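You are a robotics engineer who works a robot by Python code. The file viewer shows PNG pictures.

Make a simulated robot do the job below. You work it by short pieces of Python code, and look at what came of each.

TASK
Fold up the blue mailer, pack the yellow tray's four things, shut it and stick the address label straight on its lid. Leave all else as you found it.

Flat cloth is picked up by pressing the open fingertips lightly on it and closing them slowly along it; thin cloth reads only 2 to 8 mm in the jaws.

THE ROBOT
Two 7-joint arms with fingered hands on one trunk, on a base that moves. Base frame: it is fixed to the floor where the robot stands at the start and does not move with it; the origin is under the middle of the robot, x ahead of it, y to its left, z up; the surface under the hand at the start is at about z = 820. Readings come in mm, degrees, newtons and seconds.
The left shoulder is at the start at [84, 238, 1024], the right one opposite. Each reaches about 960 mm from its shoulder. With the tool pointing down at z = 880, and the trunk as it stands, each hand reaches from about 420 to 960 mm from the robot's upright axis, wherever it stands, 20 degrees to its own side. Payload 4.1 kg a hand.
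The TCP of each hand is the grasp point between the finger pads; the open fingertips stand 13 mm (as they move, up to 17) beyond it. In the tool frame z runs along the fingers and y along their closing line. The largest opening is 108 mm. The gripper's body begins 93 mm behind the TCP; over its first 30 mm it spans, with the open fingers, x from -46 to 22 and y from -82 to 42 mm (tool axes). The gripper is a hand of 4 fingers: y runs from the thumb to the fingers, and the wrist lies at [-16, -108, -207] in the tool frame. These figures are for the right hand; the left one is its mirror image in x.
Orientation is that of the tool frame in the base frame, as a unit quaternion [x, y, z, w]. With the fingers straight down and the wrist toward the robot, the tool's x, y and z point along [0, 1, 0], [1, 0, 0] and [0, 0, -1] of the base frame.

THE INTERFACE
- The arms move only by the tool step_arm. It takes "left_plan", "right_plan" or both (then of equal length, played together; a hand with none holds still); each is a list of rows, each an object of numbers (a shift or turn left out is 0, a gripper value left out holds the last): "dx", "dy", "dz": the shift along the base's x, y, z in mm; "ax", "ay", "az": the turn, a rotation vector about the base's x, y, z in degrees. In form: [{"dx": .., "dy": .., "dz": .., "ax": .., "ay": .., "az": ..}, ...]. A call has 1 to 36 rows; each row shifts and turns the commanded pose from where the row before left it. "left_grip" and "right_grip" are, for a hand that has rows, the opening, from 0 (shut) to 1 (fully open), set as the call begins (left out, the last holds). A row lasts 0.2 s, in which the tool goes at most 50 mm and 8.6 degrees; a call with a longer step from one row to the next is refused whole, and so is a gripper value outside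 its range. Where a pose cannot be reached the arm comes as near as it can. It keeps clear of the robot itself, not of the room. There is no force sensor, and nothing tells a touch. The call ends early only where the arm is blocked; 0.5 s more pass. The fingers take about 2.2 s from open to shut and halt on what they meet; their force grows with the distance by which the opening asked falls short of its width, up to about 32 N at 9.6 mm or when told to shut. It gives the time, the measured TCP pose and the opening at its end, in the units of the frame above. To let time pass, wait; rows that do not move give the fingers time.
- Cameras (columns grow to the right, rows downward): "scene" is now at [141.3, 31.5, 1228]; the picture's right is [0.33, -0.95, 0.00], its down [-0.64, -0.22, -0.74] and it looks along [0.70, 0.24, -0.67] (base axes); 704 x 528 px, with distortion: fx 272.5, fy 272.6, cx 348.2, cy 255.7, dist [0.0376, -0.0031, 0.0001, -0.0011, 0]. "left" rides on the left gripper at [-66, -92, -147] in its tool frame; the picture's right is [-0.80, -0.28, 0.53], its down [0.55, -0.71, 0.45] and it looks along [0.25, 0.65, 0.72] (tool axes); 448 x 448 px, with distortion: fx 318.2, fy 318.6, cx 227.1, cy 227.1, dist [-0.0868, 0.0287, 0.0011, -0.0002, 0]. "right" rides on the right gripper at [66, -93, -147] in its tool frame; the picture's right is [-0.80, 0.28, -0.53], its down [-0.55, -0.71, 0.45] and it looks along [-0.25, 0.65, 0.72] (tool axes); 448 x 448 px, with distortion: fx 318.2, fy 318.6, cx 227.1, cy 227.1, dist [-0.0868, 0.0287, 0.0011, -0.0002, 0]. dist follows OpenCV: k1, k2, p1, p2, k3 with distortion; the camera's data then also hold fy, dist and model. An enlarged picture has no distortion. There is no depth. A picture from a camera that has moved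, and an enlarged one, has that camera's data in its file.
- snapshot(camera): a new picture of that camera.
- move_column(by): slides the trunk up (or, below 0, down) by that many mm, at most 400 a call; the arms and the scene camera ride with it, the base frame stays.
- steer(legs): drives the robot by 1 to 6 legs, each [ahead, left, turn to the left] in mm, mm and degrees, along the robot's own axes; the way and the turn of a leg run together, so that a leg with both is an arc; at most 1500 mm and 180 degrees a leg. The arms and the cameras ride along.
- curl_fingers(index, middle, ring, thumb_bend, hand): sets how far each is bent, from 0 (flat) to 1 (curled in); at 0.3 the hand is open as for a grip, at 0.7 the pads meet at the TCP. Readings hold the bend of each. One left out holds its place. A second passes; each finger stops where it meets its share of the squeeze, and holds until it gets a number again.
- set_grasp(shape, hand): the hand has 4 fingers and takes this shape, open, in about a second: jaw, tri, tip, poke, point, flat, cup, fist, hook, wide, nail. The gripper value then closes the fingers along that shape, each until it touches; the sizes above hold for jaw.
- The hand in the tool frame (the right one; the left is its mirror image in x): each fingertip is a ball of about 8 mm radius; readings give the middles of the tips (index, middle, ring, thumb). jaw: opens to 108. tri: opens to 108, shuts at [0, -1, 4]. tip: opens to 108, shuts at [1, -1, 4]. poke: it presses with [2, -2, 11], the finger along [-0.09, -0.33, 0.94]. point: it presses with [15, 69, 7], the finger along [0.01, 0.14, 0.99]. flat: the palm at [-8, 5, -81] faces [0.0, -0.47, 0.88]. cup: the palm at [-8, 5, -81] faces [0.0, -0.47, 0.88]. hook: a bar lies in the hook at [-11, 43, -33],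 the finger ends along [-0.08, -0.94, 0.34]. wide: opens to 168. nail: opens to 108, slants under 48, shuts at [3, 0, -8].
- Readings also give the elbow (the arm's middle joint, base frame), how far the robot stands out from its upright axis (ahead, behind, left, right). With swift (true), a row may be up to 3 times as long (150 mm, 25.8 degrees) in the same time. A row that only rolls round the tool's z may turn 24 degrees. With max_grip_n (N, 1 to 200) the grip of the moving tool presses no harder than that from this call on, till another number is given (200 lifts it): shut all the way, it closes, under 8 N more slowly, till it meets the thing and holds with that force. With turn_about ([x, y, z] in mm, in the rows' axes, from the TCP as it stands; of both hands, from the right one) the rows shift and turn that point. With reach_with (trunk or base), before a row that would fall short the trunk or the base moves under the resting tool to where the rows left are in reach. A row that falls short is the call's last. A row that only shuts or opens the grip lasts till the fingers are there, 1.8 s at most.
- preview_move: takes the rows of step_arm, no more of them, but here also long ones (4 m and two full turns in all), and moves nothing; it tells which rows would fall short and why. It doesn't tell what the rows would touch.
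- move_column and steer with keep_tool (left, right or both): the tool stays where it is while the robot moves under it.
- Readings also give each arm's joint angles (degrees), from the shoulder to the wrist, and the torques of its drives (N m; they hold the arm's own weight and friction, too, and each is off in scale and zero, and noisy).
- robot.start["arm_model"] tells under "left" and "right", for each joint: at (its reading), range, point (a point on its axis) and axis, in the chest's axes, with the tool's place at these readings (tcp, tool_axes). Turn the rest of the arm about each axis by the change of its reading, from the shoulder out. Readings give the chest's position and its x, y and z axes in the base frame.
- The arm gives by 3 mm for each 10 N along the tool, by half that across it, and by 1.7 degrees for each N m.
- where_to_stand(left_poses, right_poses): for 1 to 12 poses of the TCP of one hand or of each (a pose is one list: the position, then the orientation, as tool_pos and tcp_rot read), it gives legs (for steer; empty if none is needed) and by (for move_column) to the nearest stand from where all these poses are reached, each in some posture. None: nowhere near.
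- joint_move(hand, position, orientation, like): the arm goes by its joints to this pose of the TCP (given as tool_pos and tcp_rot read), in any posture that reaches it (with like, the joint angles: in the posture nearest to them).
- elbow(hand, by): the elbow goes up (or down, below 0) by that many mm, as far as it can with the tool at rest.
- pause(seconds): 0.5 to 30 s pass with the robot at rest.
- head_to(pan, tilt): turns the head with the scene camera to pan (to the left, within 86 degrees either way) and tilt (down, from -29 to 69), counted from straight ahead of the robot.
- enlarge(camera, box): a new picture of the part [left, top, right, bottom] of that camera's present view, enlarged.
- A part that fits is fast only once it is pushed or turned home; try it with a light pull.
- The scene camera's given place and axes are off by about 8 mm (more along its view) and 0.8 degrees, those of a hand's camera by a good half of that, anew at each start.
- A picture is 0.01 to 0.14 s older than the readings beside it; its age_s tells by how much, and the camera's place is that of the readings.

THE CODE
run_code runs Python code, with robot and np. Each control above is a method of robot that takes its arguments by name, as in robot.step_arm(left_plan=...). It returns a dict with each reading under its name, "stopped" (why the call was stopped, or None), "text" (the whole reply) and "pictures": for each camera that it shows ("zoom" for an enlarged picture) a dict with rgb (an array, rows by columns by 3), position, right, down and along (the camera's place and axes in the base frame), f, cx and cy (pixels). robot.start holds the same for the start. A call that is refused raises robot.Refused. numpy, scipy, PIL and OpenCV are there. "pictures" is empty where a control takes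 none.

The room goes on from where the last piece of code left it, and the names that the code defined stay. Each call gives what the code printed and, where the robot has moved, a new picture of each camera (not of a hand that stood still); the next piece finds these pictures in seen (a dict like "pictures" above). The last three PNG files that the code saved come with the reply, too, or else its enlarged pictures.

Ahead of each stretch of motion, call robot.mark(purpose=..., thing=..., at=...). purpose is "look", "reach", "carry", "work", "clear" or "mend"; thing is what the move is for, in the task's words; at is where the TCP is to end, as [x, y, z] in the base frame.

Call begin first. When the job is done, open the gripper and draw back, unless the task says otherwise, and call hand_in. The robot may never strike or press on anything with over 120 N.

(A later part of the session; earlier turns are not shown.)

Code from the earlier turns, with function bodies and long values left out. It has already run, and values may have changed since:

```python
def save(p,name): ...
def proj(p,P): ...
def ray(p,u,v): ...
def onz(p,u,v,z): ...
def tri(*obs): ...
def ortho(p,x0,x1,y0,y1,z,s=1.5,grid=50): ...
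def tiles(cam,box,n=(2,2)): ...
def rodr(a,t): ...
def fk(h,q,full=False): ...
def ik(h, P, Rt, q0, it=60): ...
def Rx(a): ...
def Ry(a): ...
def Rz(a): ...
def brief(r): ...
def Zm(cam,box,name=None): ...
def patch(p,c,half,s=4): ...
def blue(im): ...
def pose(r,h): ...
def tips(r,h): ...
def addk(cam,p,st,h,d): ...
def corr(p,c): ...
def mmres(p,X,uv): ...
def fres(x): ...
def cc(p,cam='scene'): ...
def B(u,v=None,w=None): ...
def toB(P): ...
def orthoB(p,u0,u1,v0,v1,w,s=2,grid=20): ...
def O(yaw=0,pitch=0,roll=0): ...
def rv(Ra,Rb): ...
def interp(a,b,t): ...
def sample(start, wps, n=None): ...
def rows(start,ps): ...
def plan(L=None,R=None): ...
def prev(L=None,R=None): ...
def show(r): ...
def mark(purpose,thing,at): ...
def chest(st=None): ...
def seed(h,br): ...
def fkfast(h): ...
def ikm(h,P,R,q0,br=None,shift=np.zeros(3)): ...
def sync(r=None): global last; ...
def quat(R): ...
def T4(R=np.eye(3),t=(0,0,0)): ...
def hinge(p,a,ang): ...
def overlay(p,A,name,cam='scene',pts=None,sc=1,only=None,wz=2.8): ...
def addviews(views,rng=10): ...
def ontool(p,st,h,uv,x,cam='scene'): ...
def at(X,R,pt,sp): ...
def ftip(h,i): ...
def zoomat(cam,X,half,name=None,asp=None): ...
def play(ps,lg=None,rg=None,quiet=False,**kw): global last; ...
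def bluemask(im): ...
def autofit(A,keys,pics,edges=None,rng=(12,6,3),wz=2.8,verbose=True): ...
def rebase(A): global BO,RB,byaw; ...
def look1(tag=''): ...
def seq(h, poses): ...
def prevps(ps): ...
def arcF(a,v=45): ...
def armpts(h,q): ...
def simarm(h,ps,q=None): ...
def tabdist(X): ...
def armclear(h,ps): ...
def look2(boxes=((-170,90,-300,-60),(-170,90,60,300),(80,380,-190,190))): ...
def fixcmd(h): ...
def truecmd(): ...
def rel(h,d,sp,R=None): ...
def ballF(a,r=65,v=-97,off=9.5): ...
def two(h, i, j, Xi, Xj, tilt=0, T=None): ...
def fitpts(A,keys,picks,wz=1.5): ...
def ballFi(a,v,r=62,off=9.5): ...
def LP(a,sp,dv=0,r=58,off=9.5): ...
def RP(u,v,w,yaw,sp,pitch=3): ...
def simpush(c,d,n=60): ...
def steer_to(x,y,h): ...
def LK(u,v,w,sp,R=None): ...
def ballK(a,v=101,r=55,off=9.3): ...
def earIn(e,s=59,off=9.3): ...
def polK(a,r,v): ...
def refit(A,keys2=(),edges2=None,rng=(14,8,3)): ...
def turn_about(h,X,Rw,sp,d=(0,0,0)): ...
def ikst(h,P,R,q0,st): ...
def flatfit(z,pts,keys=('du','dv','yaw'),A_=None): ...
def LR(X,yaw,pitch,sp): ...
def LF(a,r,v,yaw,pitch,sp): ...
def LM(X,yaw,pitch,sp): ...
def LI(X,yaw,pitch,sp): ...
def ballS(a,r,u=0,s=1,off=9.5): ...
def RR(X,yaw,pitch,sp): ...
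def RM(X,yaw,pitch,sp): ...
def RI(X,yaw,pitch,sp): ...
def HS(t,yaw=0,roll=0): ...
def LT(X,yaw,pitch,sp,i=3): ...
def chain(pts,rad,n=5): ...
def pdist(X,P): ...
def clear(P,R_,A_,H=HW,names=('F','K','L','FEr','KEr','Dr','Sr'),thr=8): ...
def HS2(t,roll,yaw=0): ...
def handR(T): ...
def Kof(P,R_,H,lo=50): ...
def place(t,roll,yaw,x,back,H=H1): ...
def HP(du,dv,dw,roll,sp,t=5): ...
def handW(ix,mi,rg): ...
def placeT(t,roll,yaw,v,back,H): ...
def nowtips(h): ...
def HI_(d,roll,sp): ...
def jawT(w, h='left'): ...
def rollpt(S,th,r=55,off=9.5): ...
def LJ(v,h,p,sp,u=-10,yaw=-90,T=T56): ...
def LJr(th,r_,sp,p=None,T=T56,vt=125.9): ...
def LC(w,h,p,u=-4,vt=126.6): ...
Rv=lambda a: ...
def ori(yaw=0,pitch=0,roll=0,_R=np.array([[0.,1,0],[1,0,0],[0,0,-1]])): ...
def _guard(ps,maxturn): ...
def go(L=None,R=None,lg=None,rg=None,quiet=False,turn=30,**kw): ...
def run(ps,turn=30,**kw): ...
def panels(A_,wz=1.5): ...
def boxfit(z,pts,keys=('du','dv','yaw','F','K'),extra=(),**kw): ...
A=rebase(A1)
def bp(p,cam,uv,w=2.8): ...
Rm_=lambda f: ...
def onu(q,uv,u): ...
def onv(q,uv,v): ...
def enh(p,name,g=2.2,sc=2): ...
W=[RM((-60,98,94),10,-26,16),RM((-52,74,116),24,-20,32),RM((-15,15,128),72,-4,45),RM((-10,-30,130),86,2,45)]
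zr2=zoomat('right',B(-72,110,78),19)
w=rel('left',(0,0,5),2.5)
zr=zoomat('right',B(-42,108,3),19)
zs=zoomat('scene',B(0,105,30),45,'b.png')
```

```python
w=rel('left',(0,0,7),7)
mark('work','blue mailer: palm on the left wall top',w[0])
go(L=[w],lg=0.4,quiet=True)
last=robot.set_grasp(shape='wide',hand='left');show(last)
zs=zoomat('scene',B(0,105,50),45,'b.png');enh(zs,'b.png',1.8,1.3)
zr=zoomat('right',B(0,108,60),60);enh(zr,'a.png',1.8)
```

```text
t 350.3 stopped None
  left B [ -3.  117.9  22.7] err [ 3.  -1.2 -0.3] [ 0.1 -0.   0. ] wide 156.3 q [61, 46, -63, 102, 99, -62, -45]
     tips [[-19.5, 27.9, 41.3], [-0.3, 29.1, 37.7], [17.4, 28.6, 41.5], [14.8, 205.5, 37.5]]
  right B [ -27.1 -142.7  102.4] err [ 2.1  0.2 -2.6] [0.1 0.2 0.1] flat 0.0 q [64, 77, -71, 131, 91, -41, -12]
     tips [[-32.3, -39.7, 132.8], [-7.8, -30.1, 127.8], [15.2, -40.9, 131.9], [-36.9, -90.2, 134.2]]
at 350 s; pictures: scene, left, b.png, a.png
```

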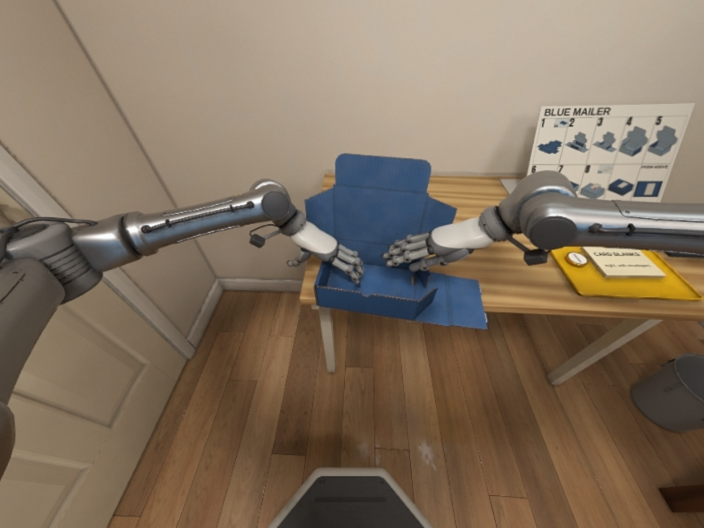

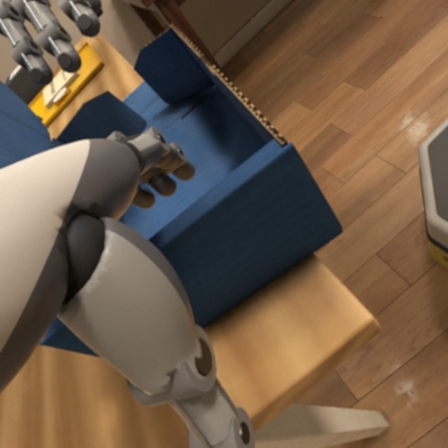

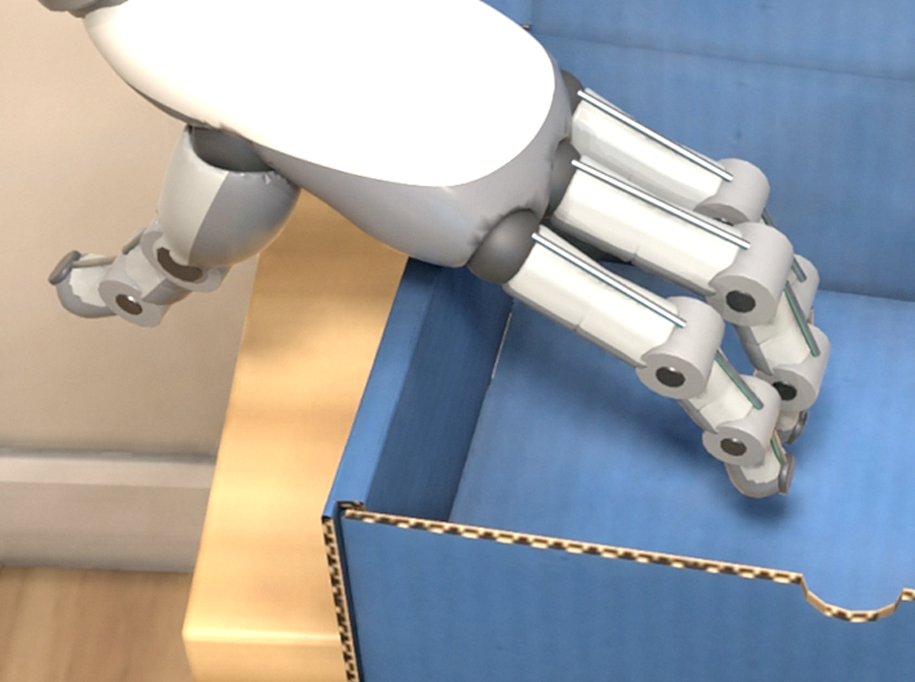

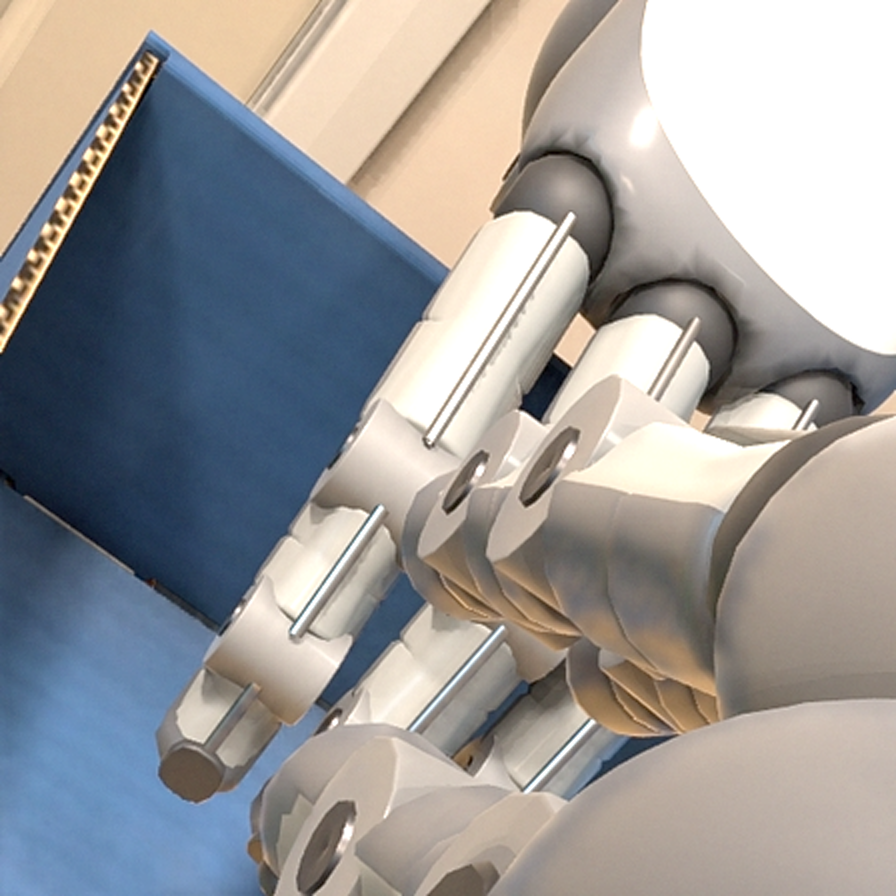

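```python
t0=np.array(last['left_joint torques'])
W=[rel('left',(0,0,-17),9),rel('left',(0,0,-29),4)]
mark('work','blue mailer: press the left wall tabs home',W[-1][0])
go(L=W);print(np.array(last['left_joint torques'])-t0)
zs=zoomat('scene',B(0,105,50),45,'b.png');enh(zs,'b.png',1.8,1.3)
zr=zoomat('right',B(-42,108,3),19);enh(zr,'a.png',2.6)
```

```text
t 351.8 stopped None
  left B [ -5.2 118.8  -6. ] err [ 0.8 -0.2  0. ] [0.1 0.1 0. ] wide 168.1 q [59, 44, -65, 100, 98, -60, -47]
     tips [[-21.6, 28.9, 12.6], [-3.4, 26.8, 13.0], [15.5, 25.1, 17.2], [13.1, 207.5, 10.7]]
  right B [ -27.2 -143.   102.4] err [ 2.1 -0.1 -2.6] [0.1 0.2 0.1] flat 0.0 q [63, 76, -72, 131, 91, -40, -12]
     tips [[-32.3, -40.0, 132.8], [-7.8, -30.4, 127.8], [15.2, -41.2, 131.9], [-37.0, -90.5, 134.2]]
  elbows [-248.  443.  258.] [-180. -556.  385.]
[-1.31 -0.24 -1.59  0.08 -0.02 -0.34 -0.08]
at 352 s; pictures: scene, left, b.png, a.png
```

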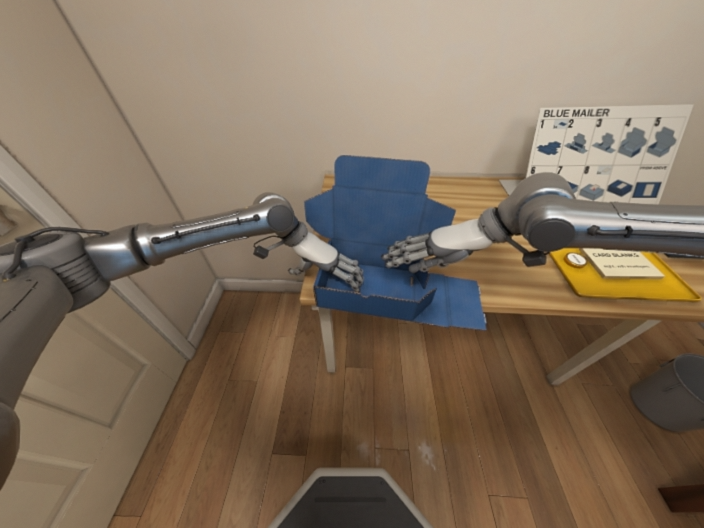

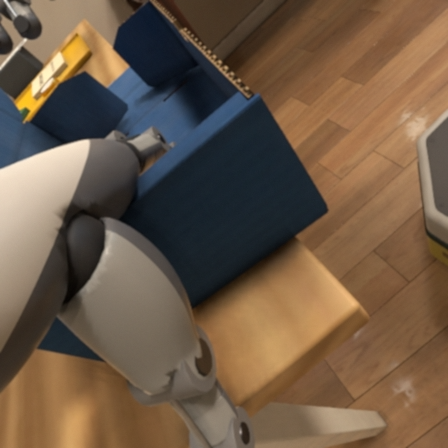

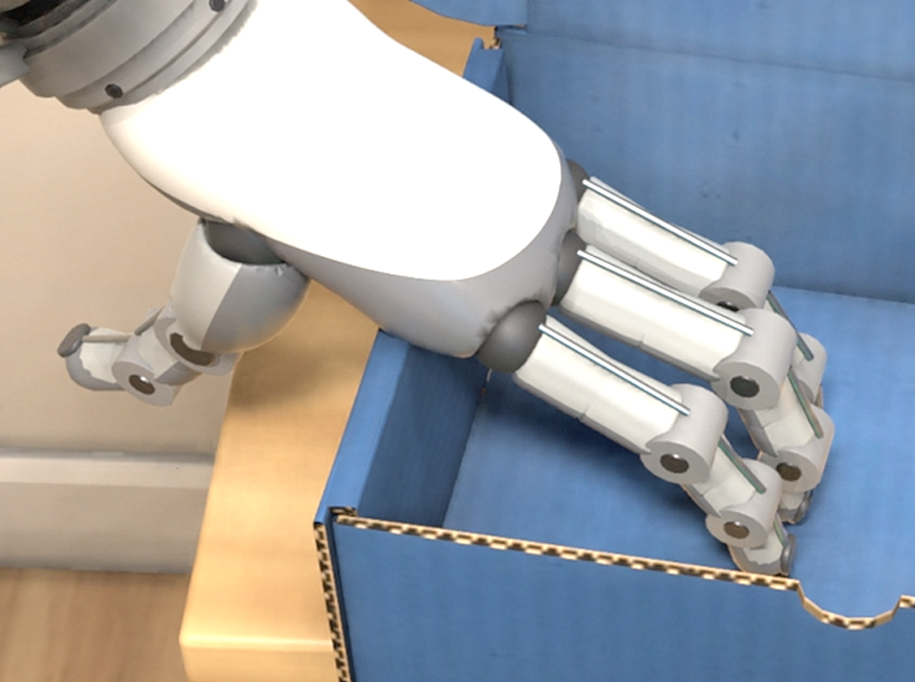

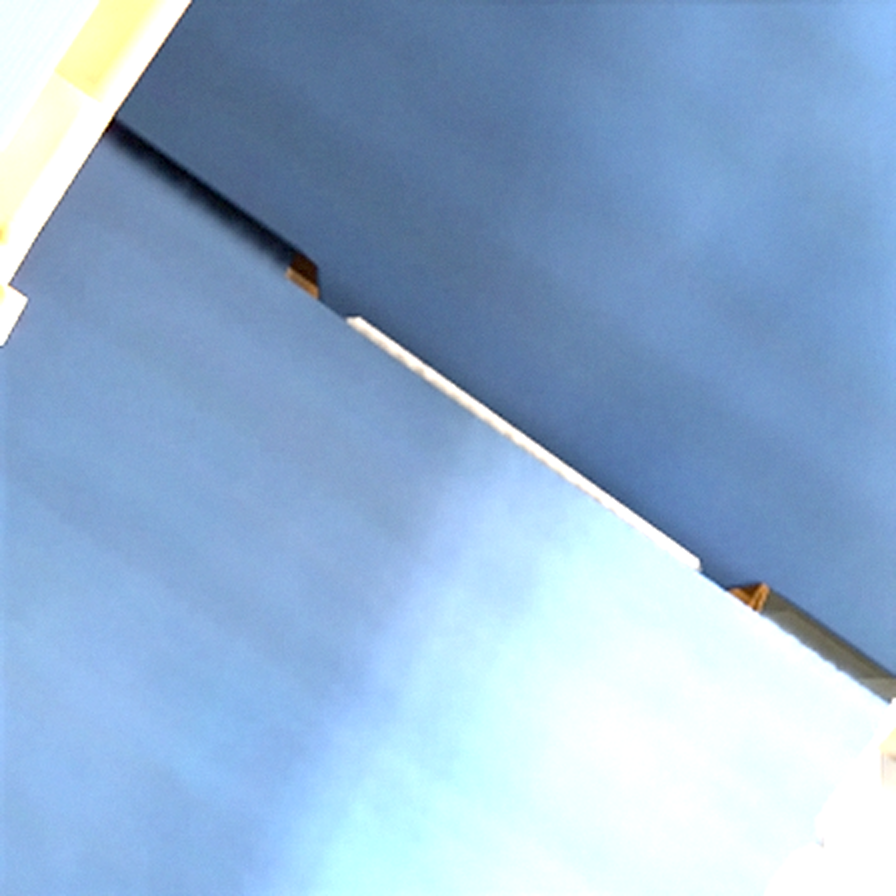

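```python
X=B(0,109.5,81.5);Rw=O(-90,12)@O(-90,0).T
W=[turn_about('left',X,Rw,10,(0,2,-3)),turn_about('left',X,Rw,4,(0,2,-13))]
ps=plan(W);print(len(ps['left']),armclear('left',ps['left']))
P,R_=W[-1][:2];print(toB(P+np.array(last['left_fingertips'])@R_.T).round())
mark('work','blue mailer: press the left wall tabs home',W[-1][0])
go(L=W);print(np.array(last['left_joint torques'])-t0)
zs=zoomat('scene',B(0,105,50),45,'b.png');enh(zs,'b.png',1.8,1.3)
zr=zoomat('right',B(-42,108,3),19);enh(zr,'a.png',2.6)
```

```text
5 (177, array([ 48.,  40., -51.,  95., 101., -63., -58.]))
[[-22.  19.  18.]
 [ -4.  17.  19.]
 [ 15.  16.  23.]
 [ 12. 193. -21.]]
t 353.0 stopped None
  left B [ -3.9 103.   -6.6] err [ 2.1  0.3 12.5] [ 1.  -0.1  0.5] wide 168.1 q [54, 44, -59, 97, 105, -58, -57]
     tips [[-19.7, 18.2, 28.9], [-1.1, 15.5, 30.2], [17.3, 15.7, 34.2], [12.5, 194.4, -7.2]]
  right B [ -28.1 -144.1  103.8] err [ 1.1 -1.1 -1.2] [0.1 0.1 0.1] flat 0.0 q [63, 76, -72, 130, 91, -40, -12]
     tips [[-33.3, -41.0, 134.1], [-8.8, -31.5, 129.2], [14.2, -42.2, 133.4], [-38.0, -91.5, 135.6]]
  elbows [-263.  441.  230.] [-183. -556.  386.]
[-13.23  -0.89 -12.05  -4.39  -1.2   -1.18  -0.48]
at 353 s; pictures: scene, left, b.png, a.png
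```

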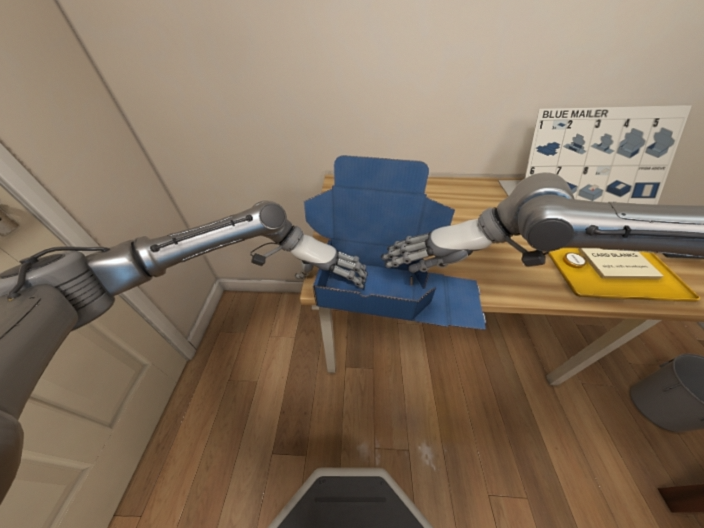

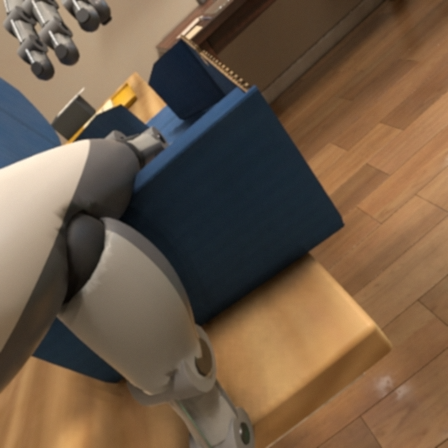

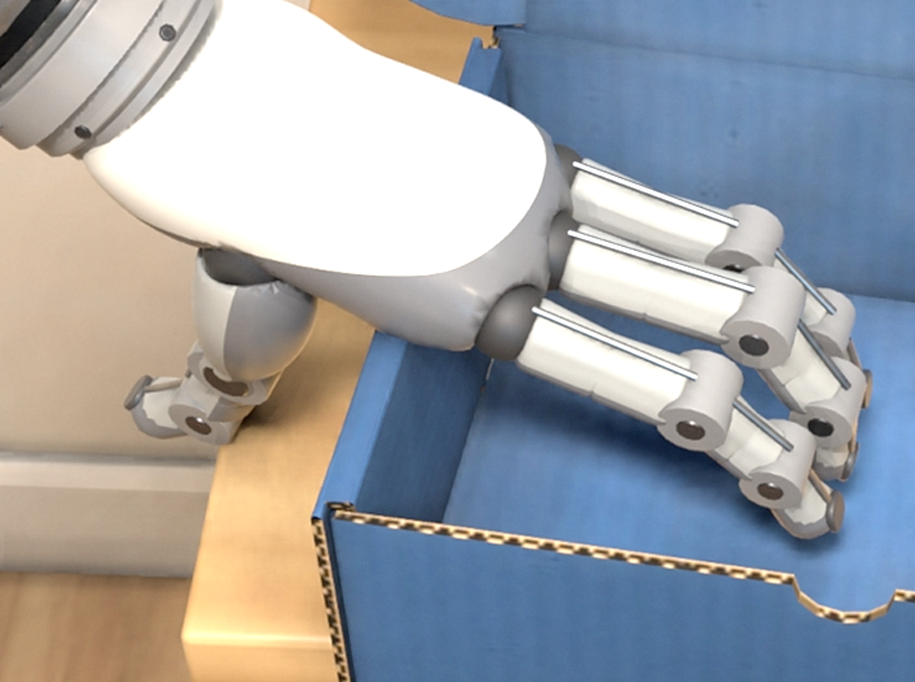

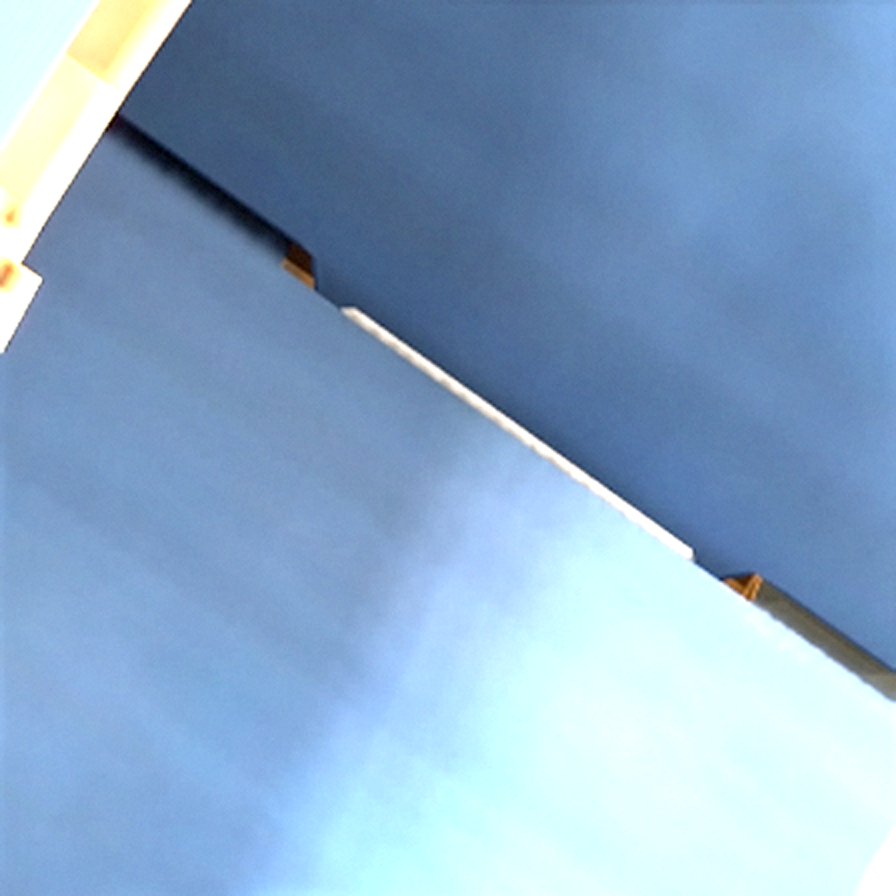

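```python
zs=zoomat('scene',B(20,0,60),110);overlay(zs,A,'a.png',sc=1.5)
z2=zoomat('scene',B(75,110,78),12);enh(z2,'b.png',1.8,1.3)
z3=Zm('scene',[465,285,505,335]);enh(z3,'c.png',1.3,1.3)
```

```text
at 353 s; pictures: a.png, b.png, c.png
```

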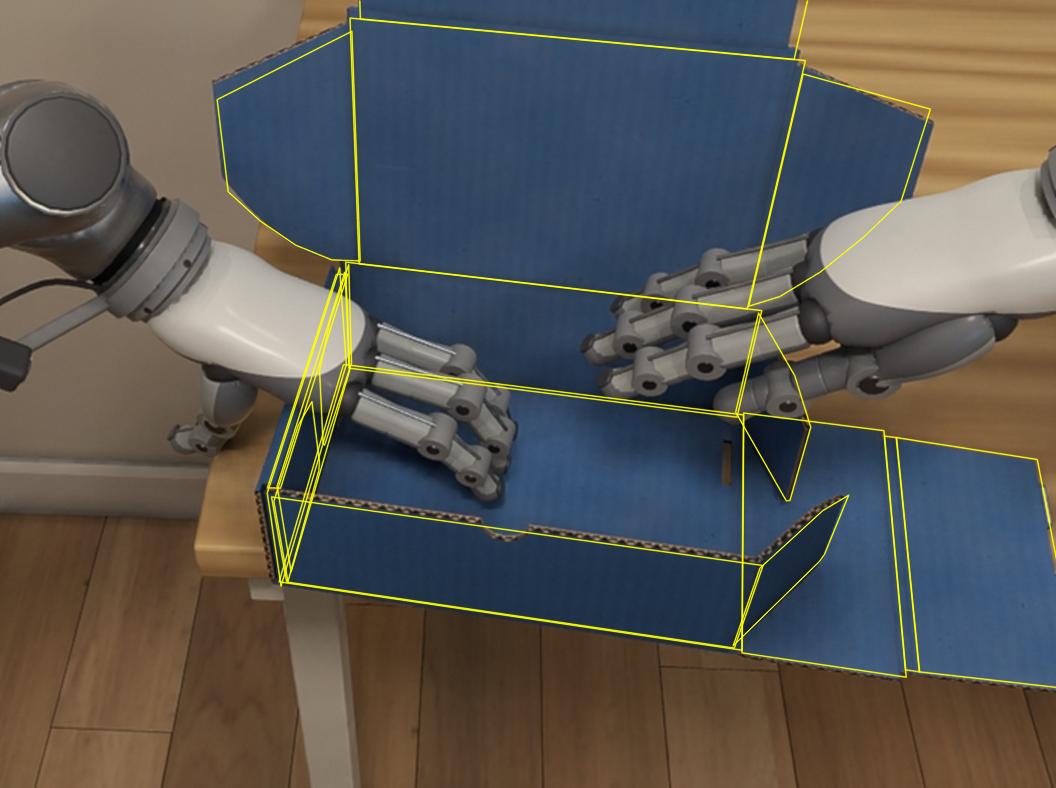

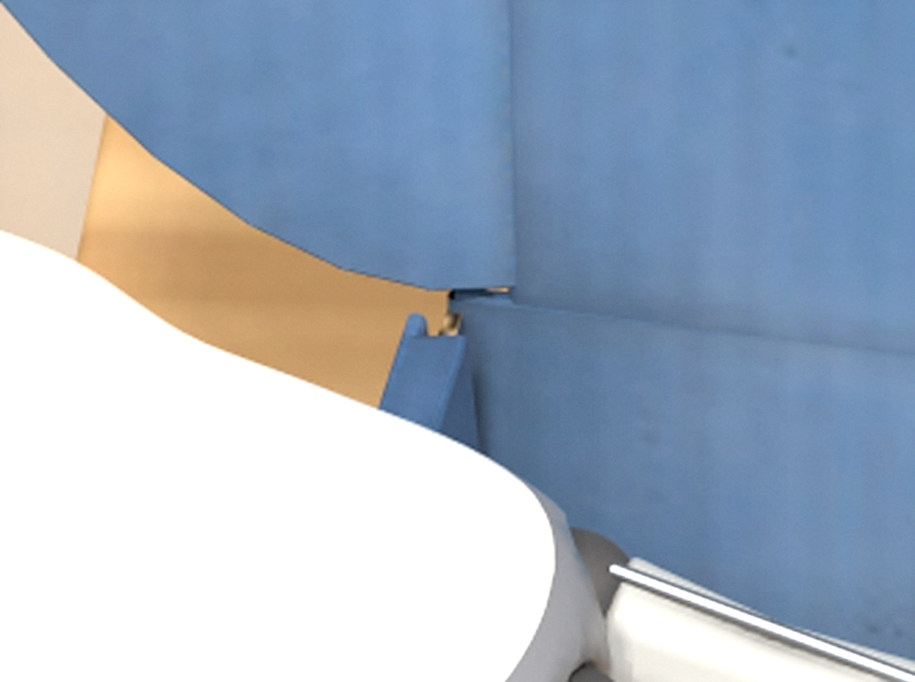

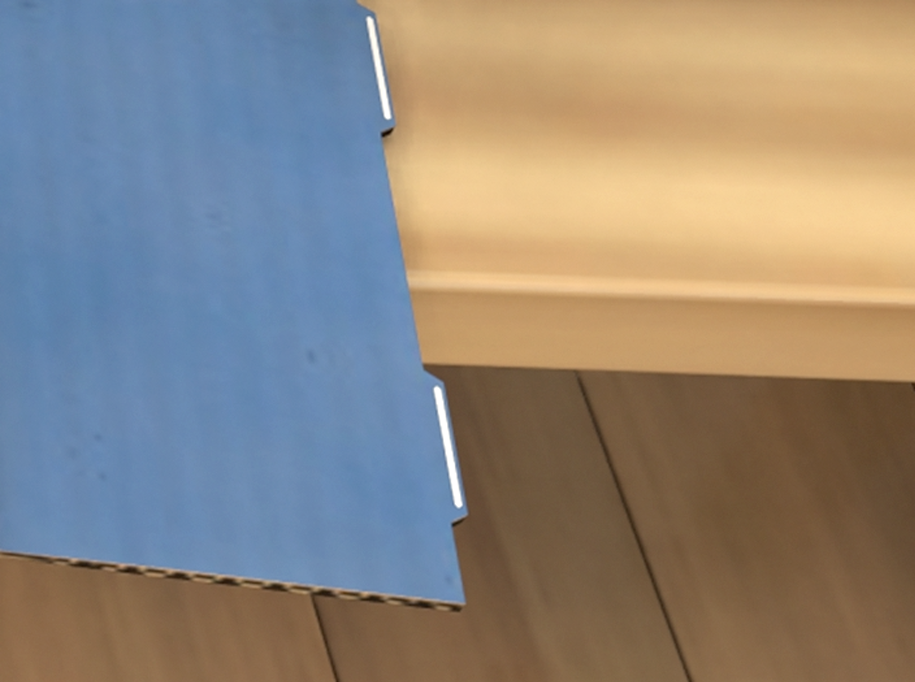

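```python
pr=robot.snapshot(camera='right')['pictures']['right'];overlay(pr,A,'a.png','right',sc=2)
zs=zoomat('scene',B(10,-130,40),55,'b.png');overlay(zs,A,'c.png',sc=1.5)
```

```text
at 353 s; pictures: a.png, b.png, c.png
```

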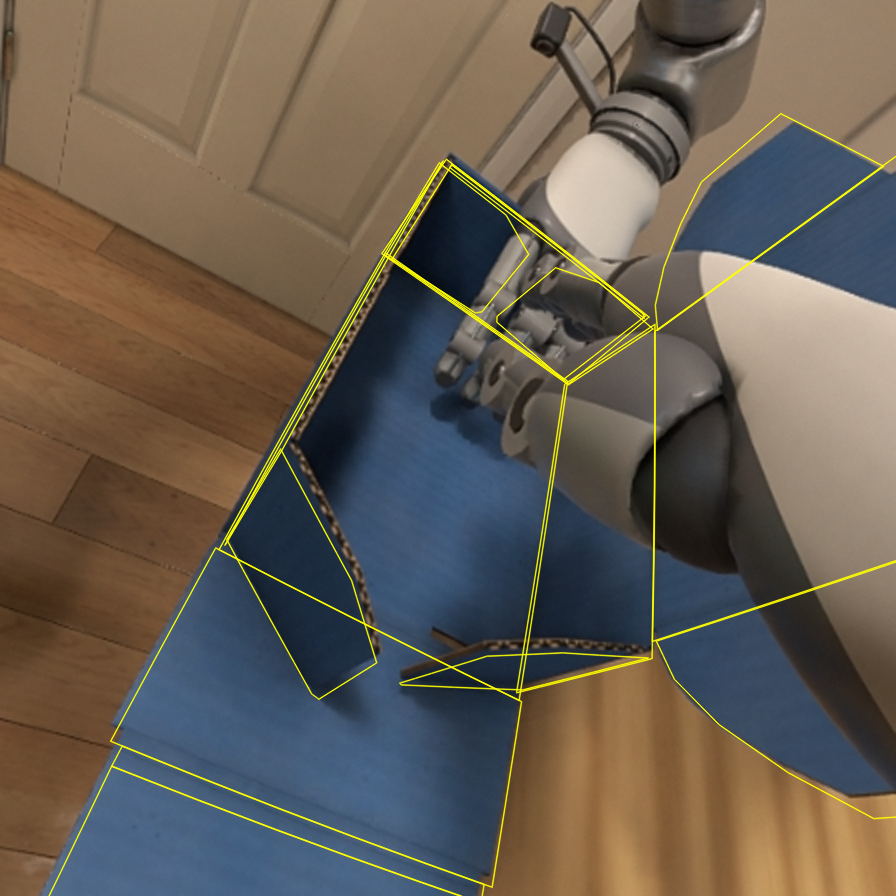

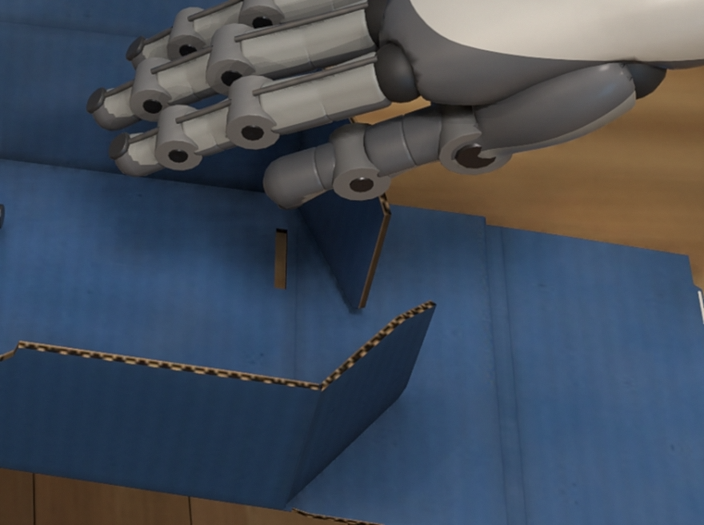

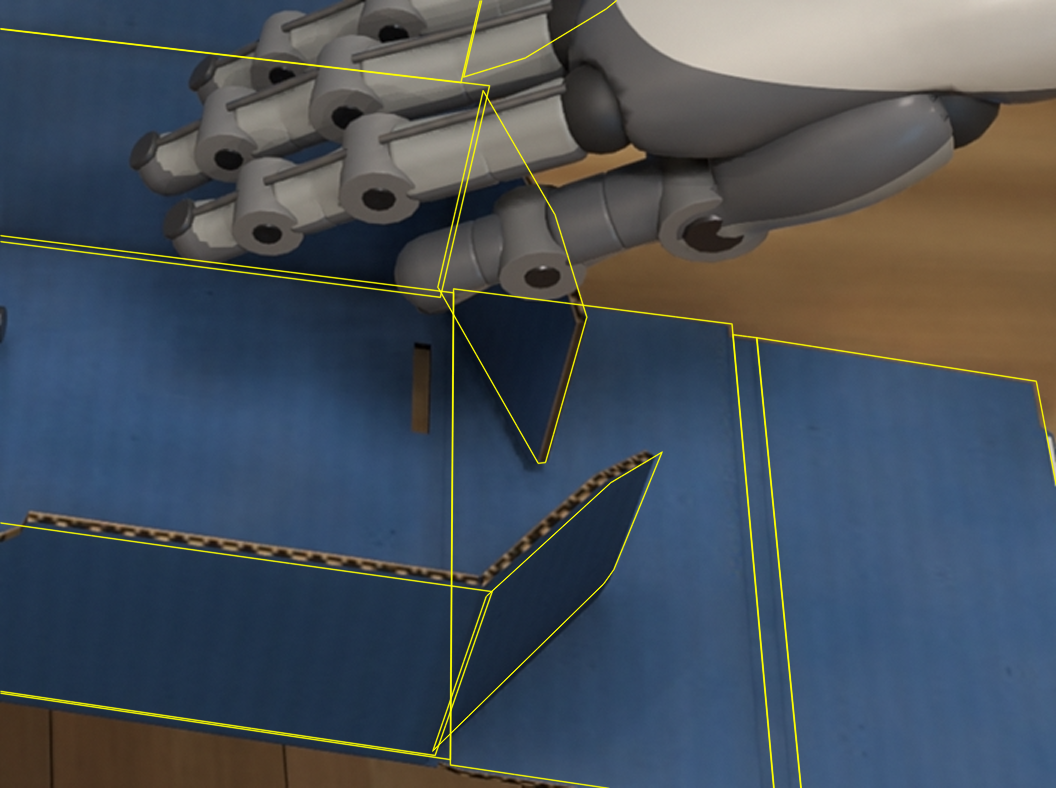

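```python
A['F']=90.5
W=[RR((40,-108,112),90,13,40),RR((47,-116,96),90,15,20),RR((47,-117,79),90,15,9)]
Lw=[rel('left',(0,0,6),3)]
ps=plan(Lw,W);print(len(ps['right']),armclear('right',ps['right']))
mark('reach','blue mailer: right back ear, to set the back wall upright',W[-1][0])
go(L=Lw,R=W)
zs=zoomat('scene',B(10,-130,60),55,'a.png')
pr=robot.snapshot(camera='left')['pictures']['left'];zl=zoomat('left',B(45,-120,80),50);enh(zl,'b.png',1.6)
```

```text
6 (198, array([ 31.,  68., -39., 111., 111., -51., -53.]))
t 355.3 stopped None
  left B [ -4.7 103.   -7.7] err [1.3 0.3 5.4] [0.9 0.1 0.1] wide 167.0 q [54, 44, -59, 97, 106, -58, -57]
     tips [[-20.9, 18.3, 28.0], [-2.4, 15.5, 29.2], [16.1, 15.6, 33.2], [11.2, 193.3, -9.5]]
  right B [  12.1 -210.5   27.6] err [0.7 1.4 1.1] [ 0.1 -0.   0.1] flat 0.0 q [47, 76, -62, 111, 125, -39, -62]
     tips [[-0.4, -117.5, 80.2], [23.4, -105.5, 77.9], [47.1, -115.3, 80.0], [-1.5, -167.3, 70.2]]
  elbows [-261.  444.  230.] [-215. -576.  331.]
at 355 s; pictures: scene, right, a.png, b.png
```

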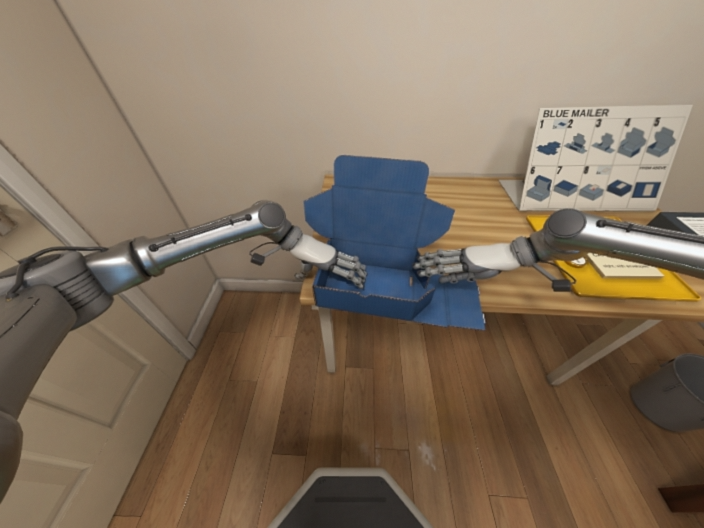

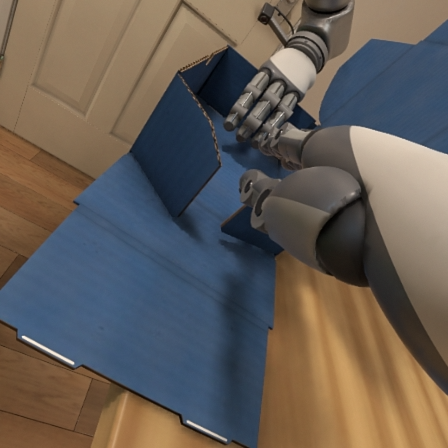

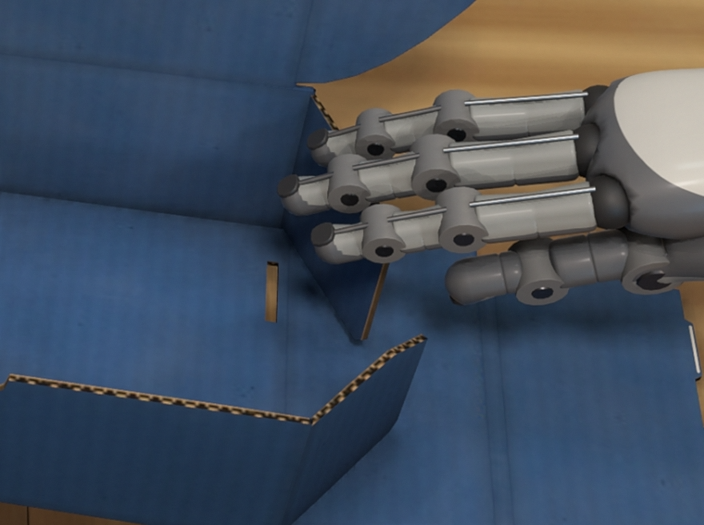

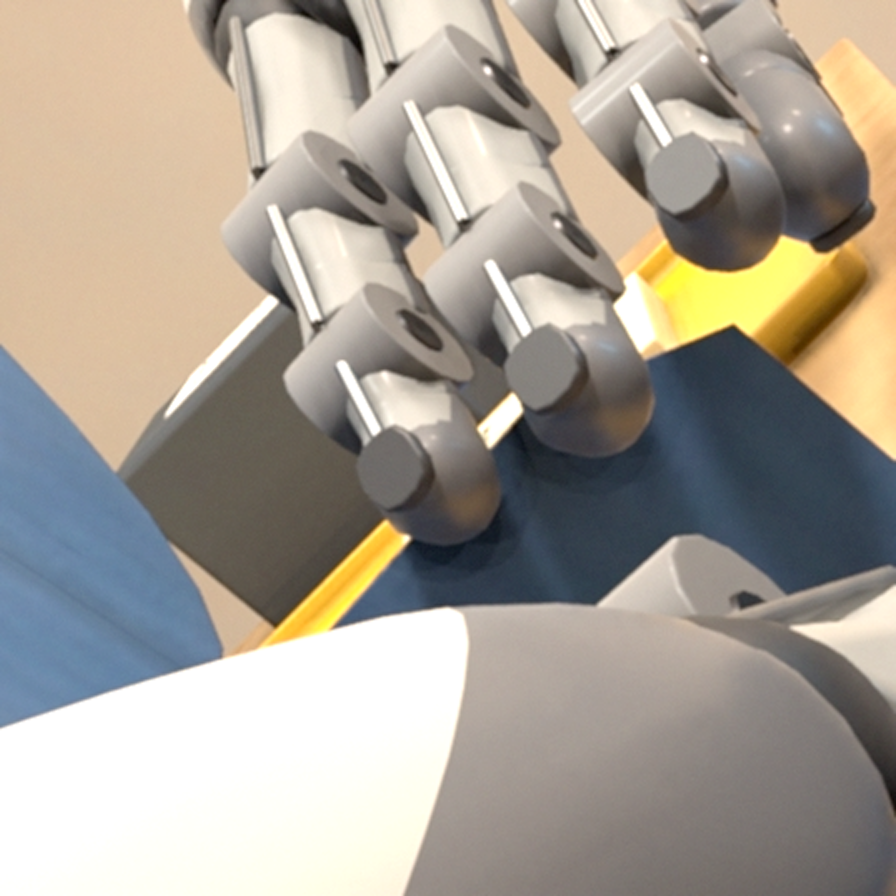

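```python
W=[RR((45,-117,69),90,15,6),RR((35,-117,62),90,15,5)]
mark('work','blue mailer: set the back wall upright',W[-1][0])
go(R=W)
zs=zoomat('scene',B(20,0,60),110);overlay(zs,A,'a.png',sc=1.5)
z2=zoomat('scene',B(75,110,78),12);enh(z2,'b.png',1.8,1.3)
```

```text
t 356.8 stopped None
  left B [ -4.8 102.9  -7.7] err [1.2 0.2 5.4] [0.9 0.1 0.1] wide 168.0 q [54, 44, -59, 97, 106, -58, -57]
     tips [[-21.0, 18.2, 28.0], [-2.5, 15.4, 29.2], [16.0, 15.5, 33.2], [12.2, 193.4, -8.7]]
  right B [   1.8 -208.8   12.7] err [2.4 3.1 3.2] [ 0.7 -0.4 -0. ] flat 0.0 q [45, 76, -62, 112, 125, -37, -64]
     tips [[-10.8, -116.4, 66.3], [13.0, -104.4, 64.3], [36.5, -113.5, 69.4], [-12.0, -166.0, 55.7]]
  elbows [-261.  444.  230.] [-218. -581.  324.]
at 357 s; pictures: scene, right, a.png, b.png
```

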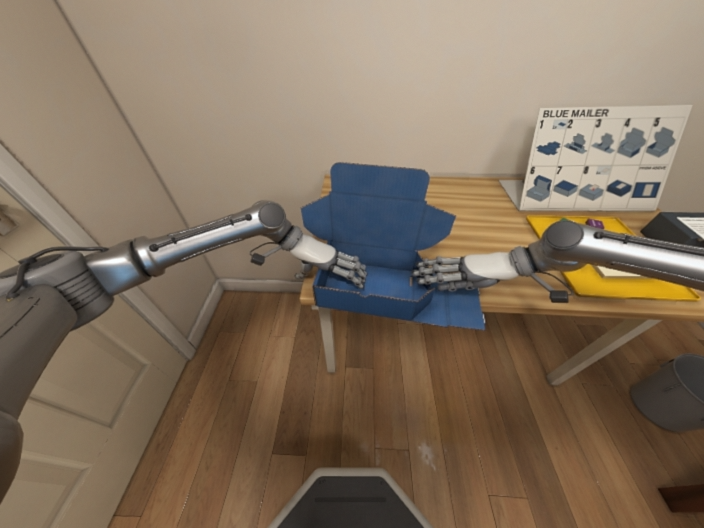

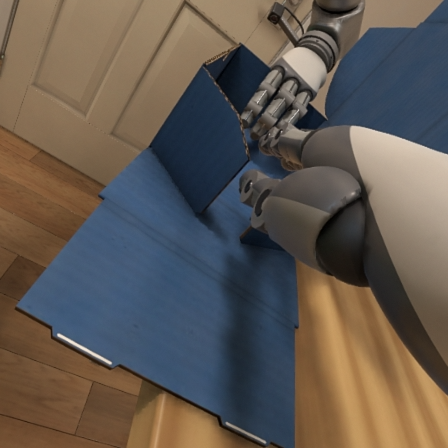

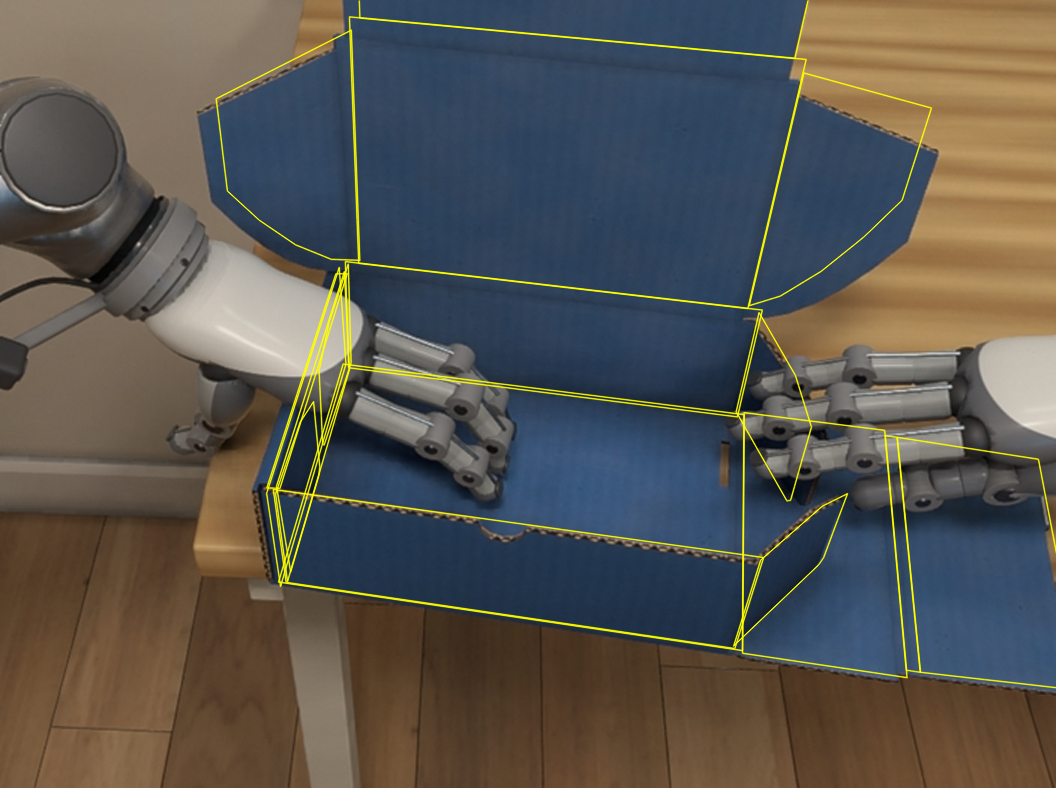

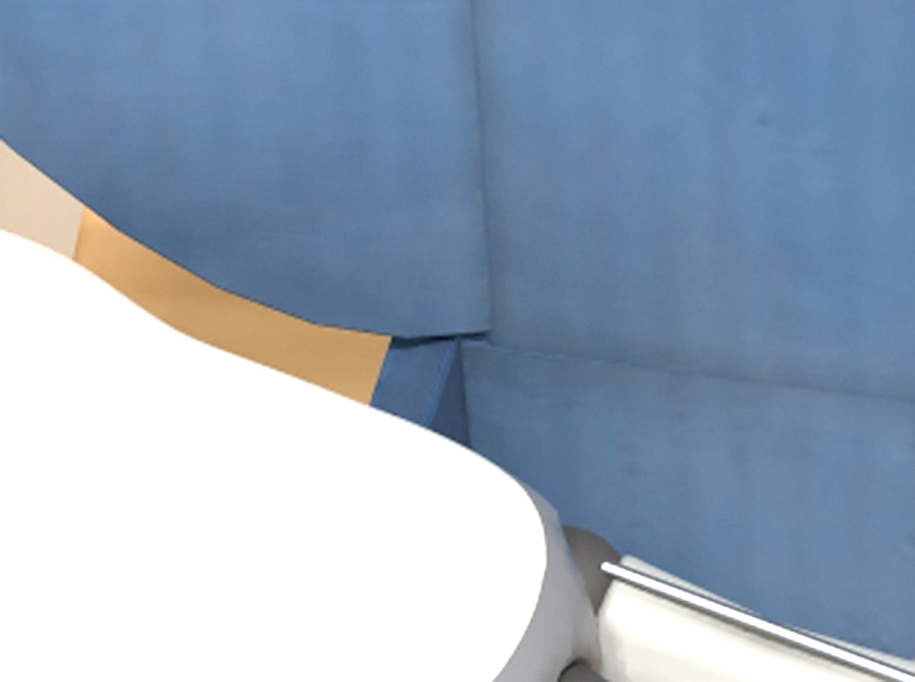

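```python
W=[rel('left',(0,0,-7),3.5)]
mark('work','blue mailer: press the left wall tabs home',W[-1][0])
go(L=W);print(np.array(last['left_joint torques'])-t0)
zs=zoomat('scene',B(-74,110,76),12);enh(zs,'a.png',1.8,1.3)
z2=zoomat('scene',B(35,108,3),12);enh(z2,'b.png',2.2,1.3)
zr=zoomat('right',B(-20,108,3),30);enh(zr,'c.png',2.2)
```

```text
t 357.4 stopped None
  left B [ -4.8 102.5  -5.8] err [ 1.2 -0.2 14.3] [ 1.2 -0.3  0.3] wide 168.0 q [54, 43, -59, 97, 105, -58, -57]
     tips [[-21.0, 17.6, 29.5], [-2.5, 14.9, 30.9], [16.0, 15.0, 34.9], [13.1, 193.8, -6.1]]
  right B [   0.8 -210.    13.8] err [1.4 2.  4.3] [ 0.9 -0.5 -0.1] flat 0.0 q [45, 76, -62, 112, 125, -37, -64]
     tips [[-11.9, -117.7, 67.6], [12.0, -105.7, 65.7], [36.7, -114.5, 69.0], [-13.0, -167.2, 56.9]]
  elbows [-261.  444.  230.] [-218. -581.  324.]
[-14.8   -0.43 -13.54  -3.27  -1.    -1.61  -0.42]
at 358 s; pictures: scene, a.png, b.png, c.png
```

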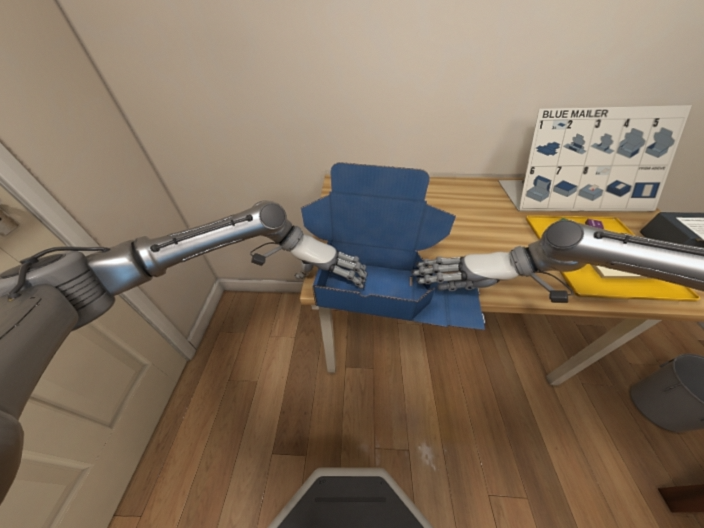

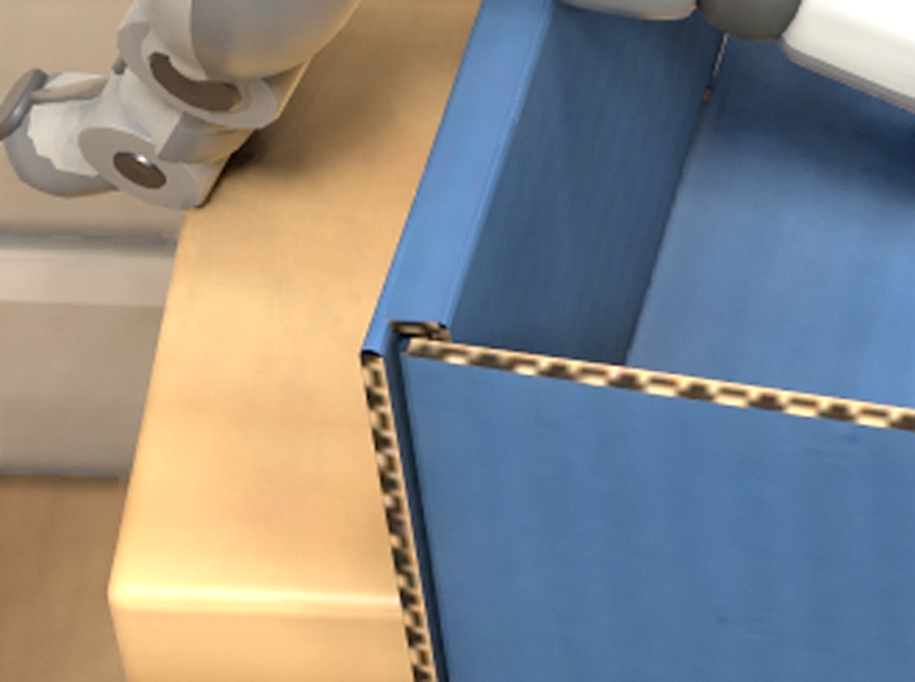

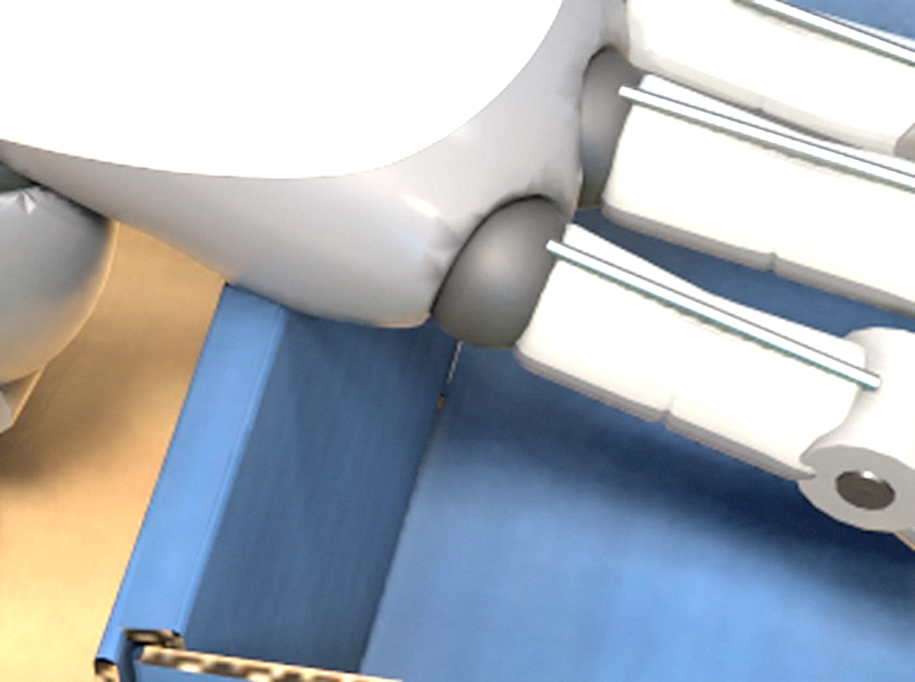

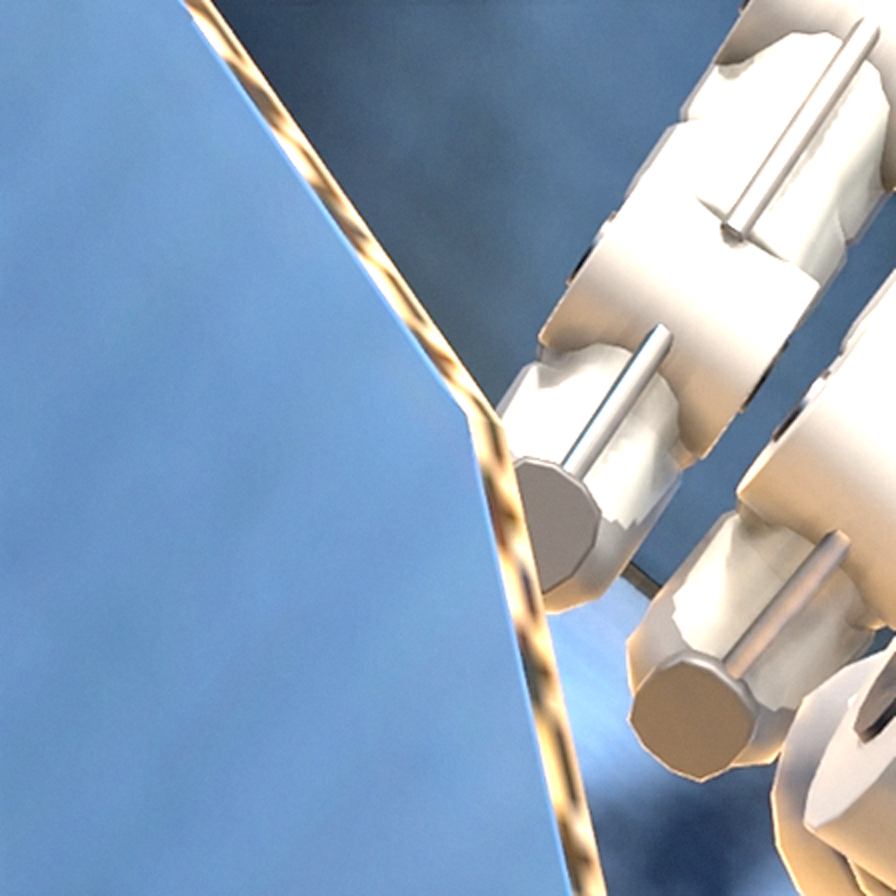

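```python
zt=zoomat('right',B(-41,-276,2),45);enh(zt,'a.png',1.5)
zt2=zoomat('right',B(-27,-277,2),19);enh(zt2,'b.png',1.5)
print(last['left_fingertips'],last['left_bend'],toB(cc(zt2,'right')['position']))
```

```text
[[-9.5, 90.9, -18.8], [9.2, 92.5, -19.5], [27.7, 91.8, -23.4], [11.4, -90.8, -16.8]] [0.12, 0.14, 0.1, 0.0] [ -58.35 -336.65  127.28]
at 358 s; pictures: a.png, b.png
```

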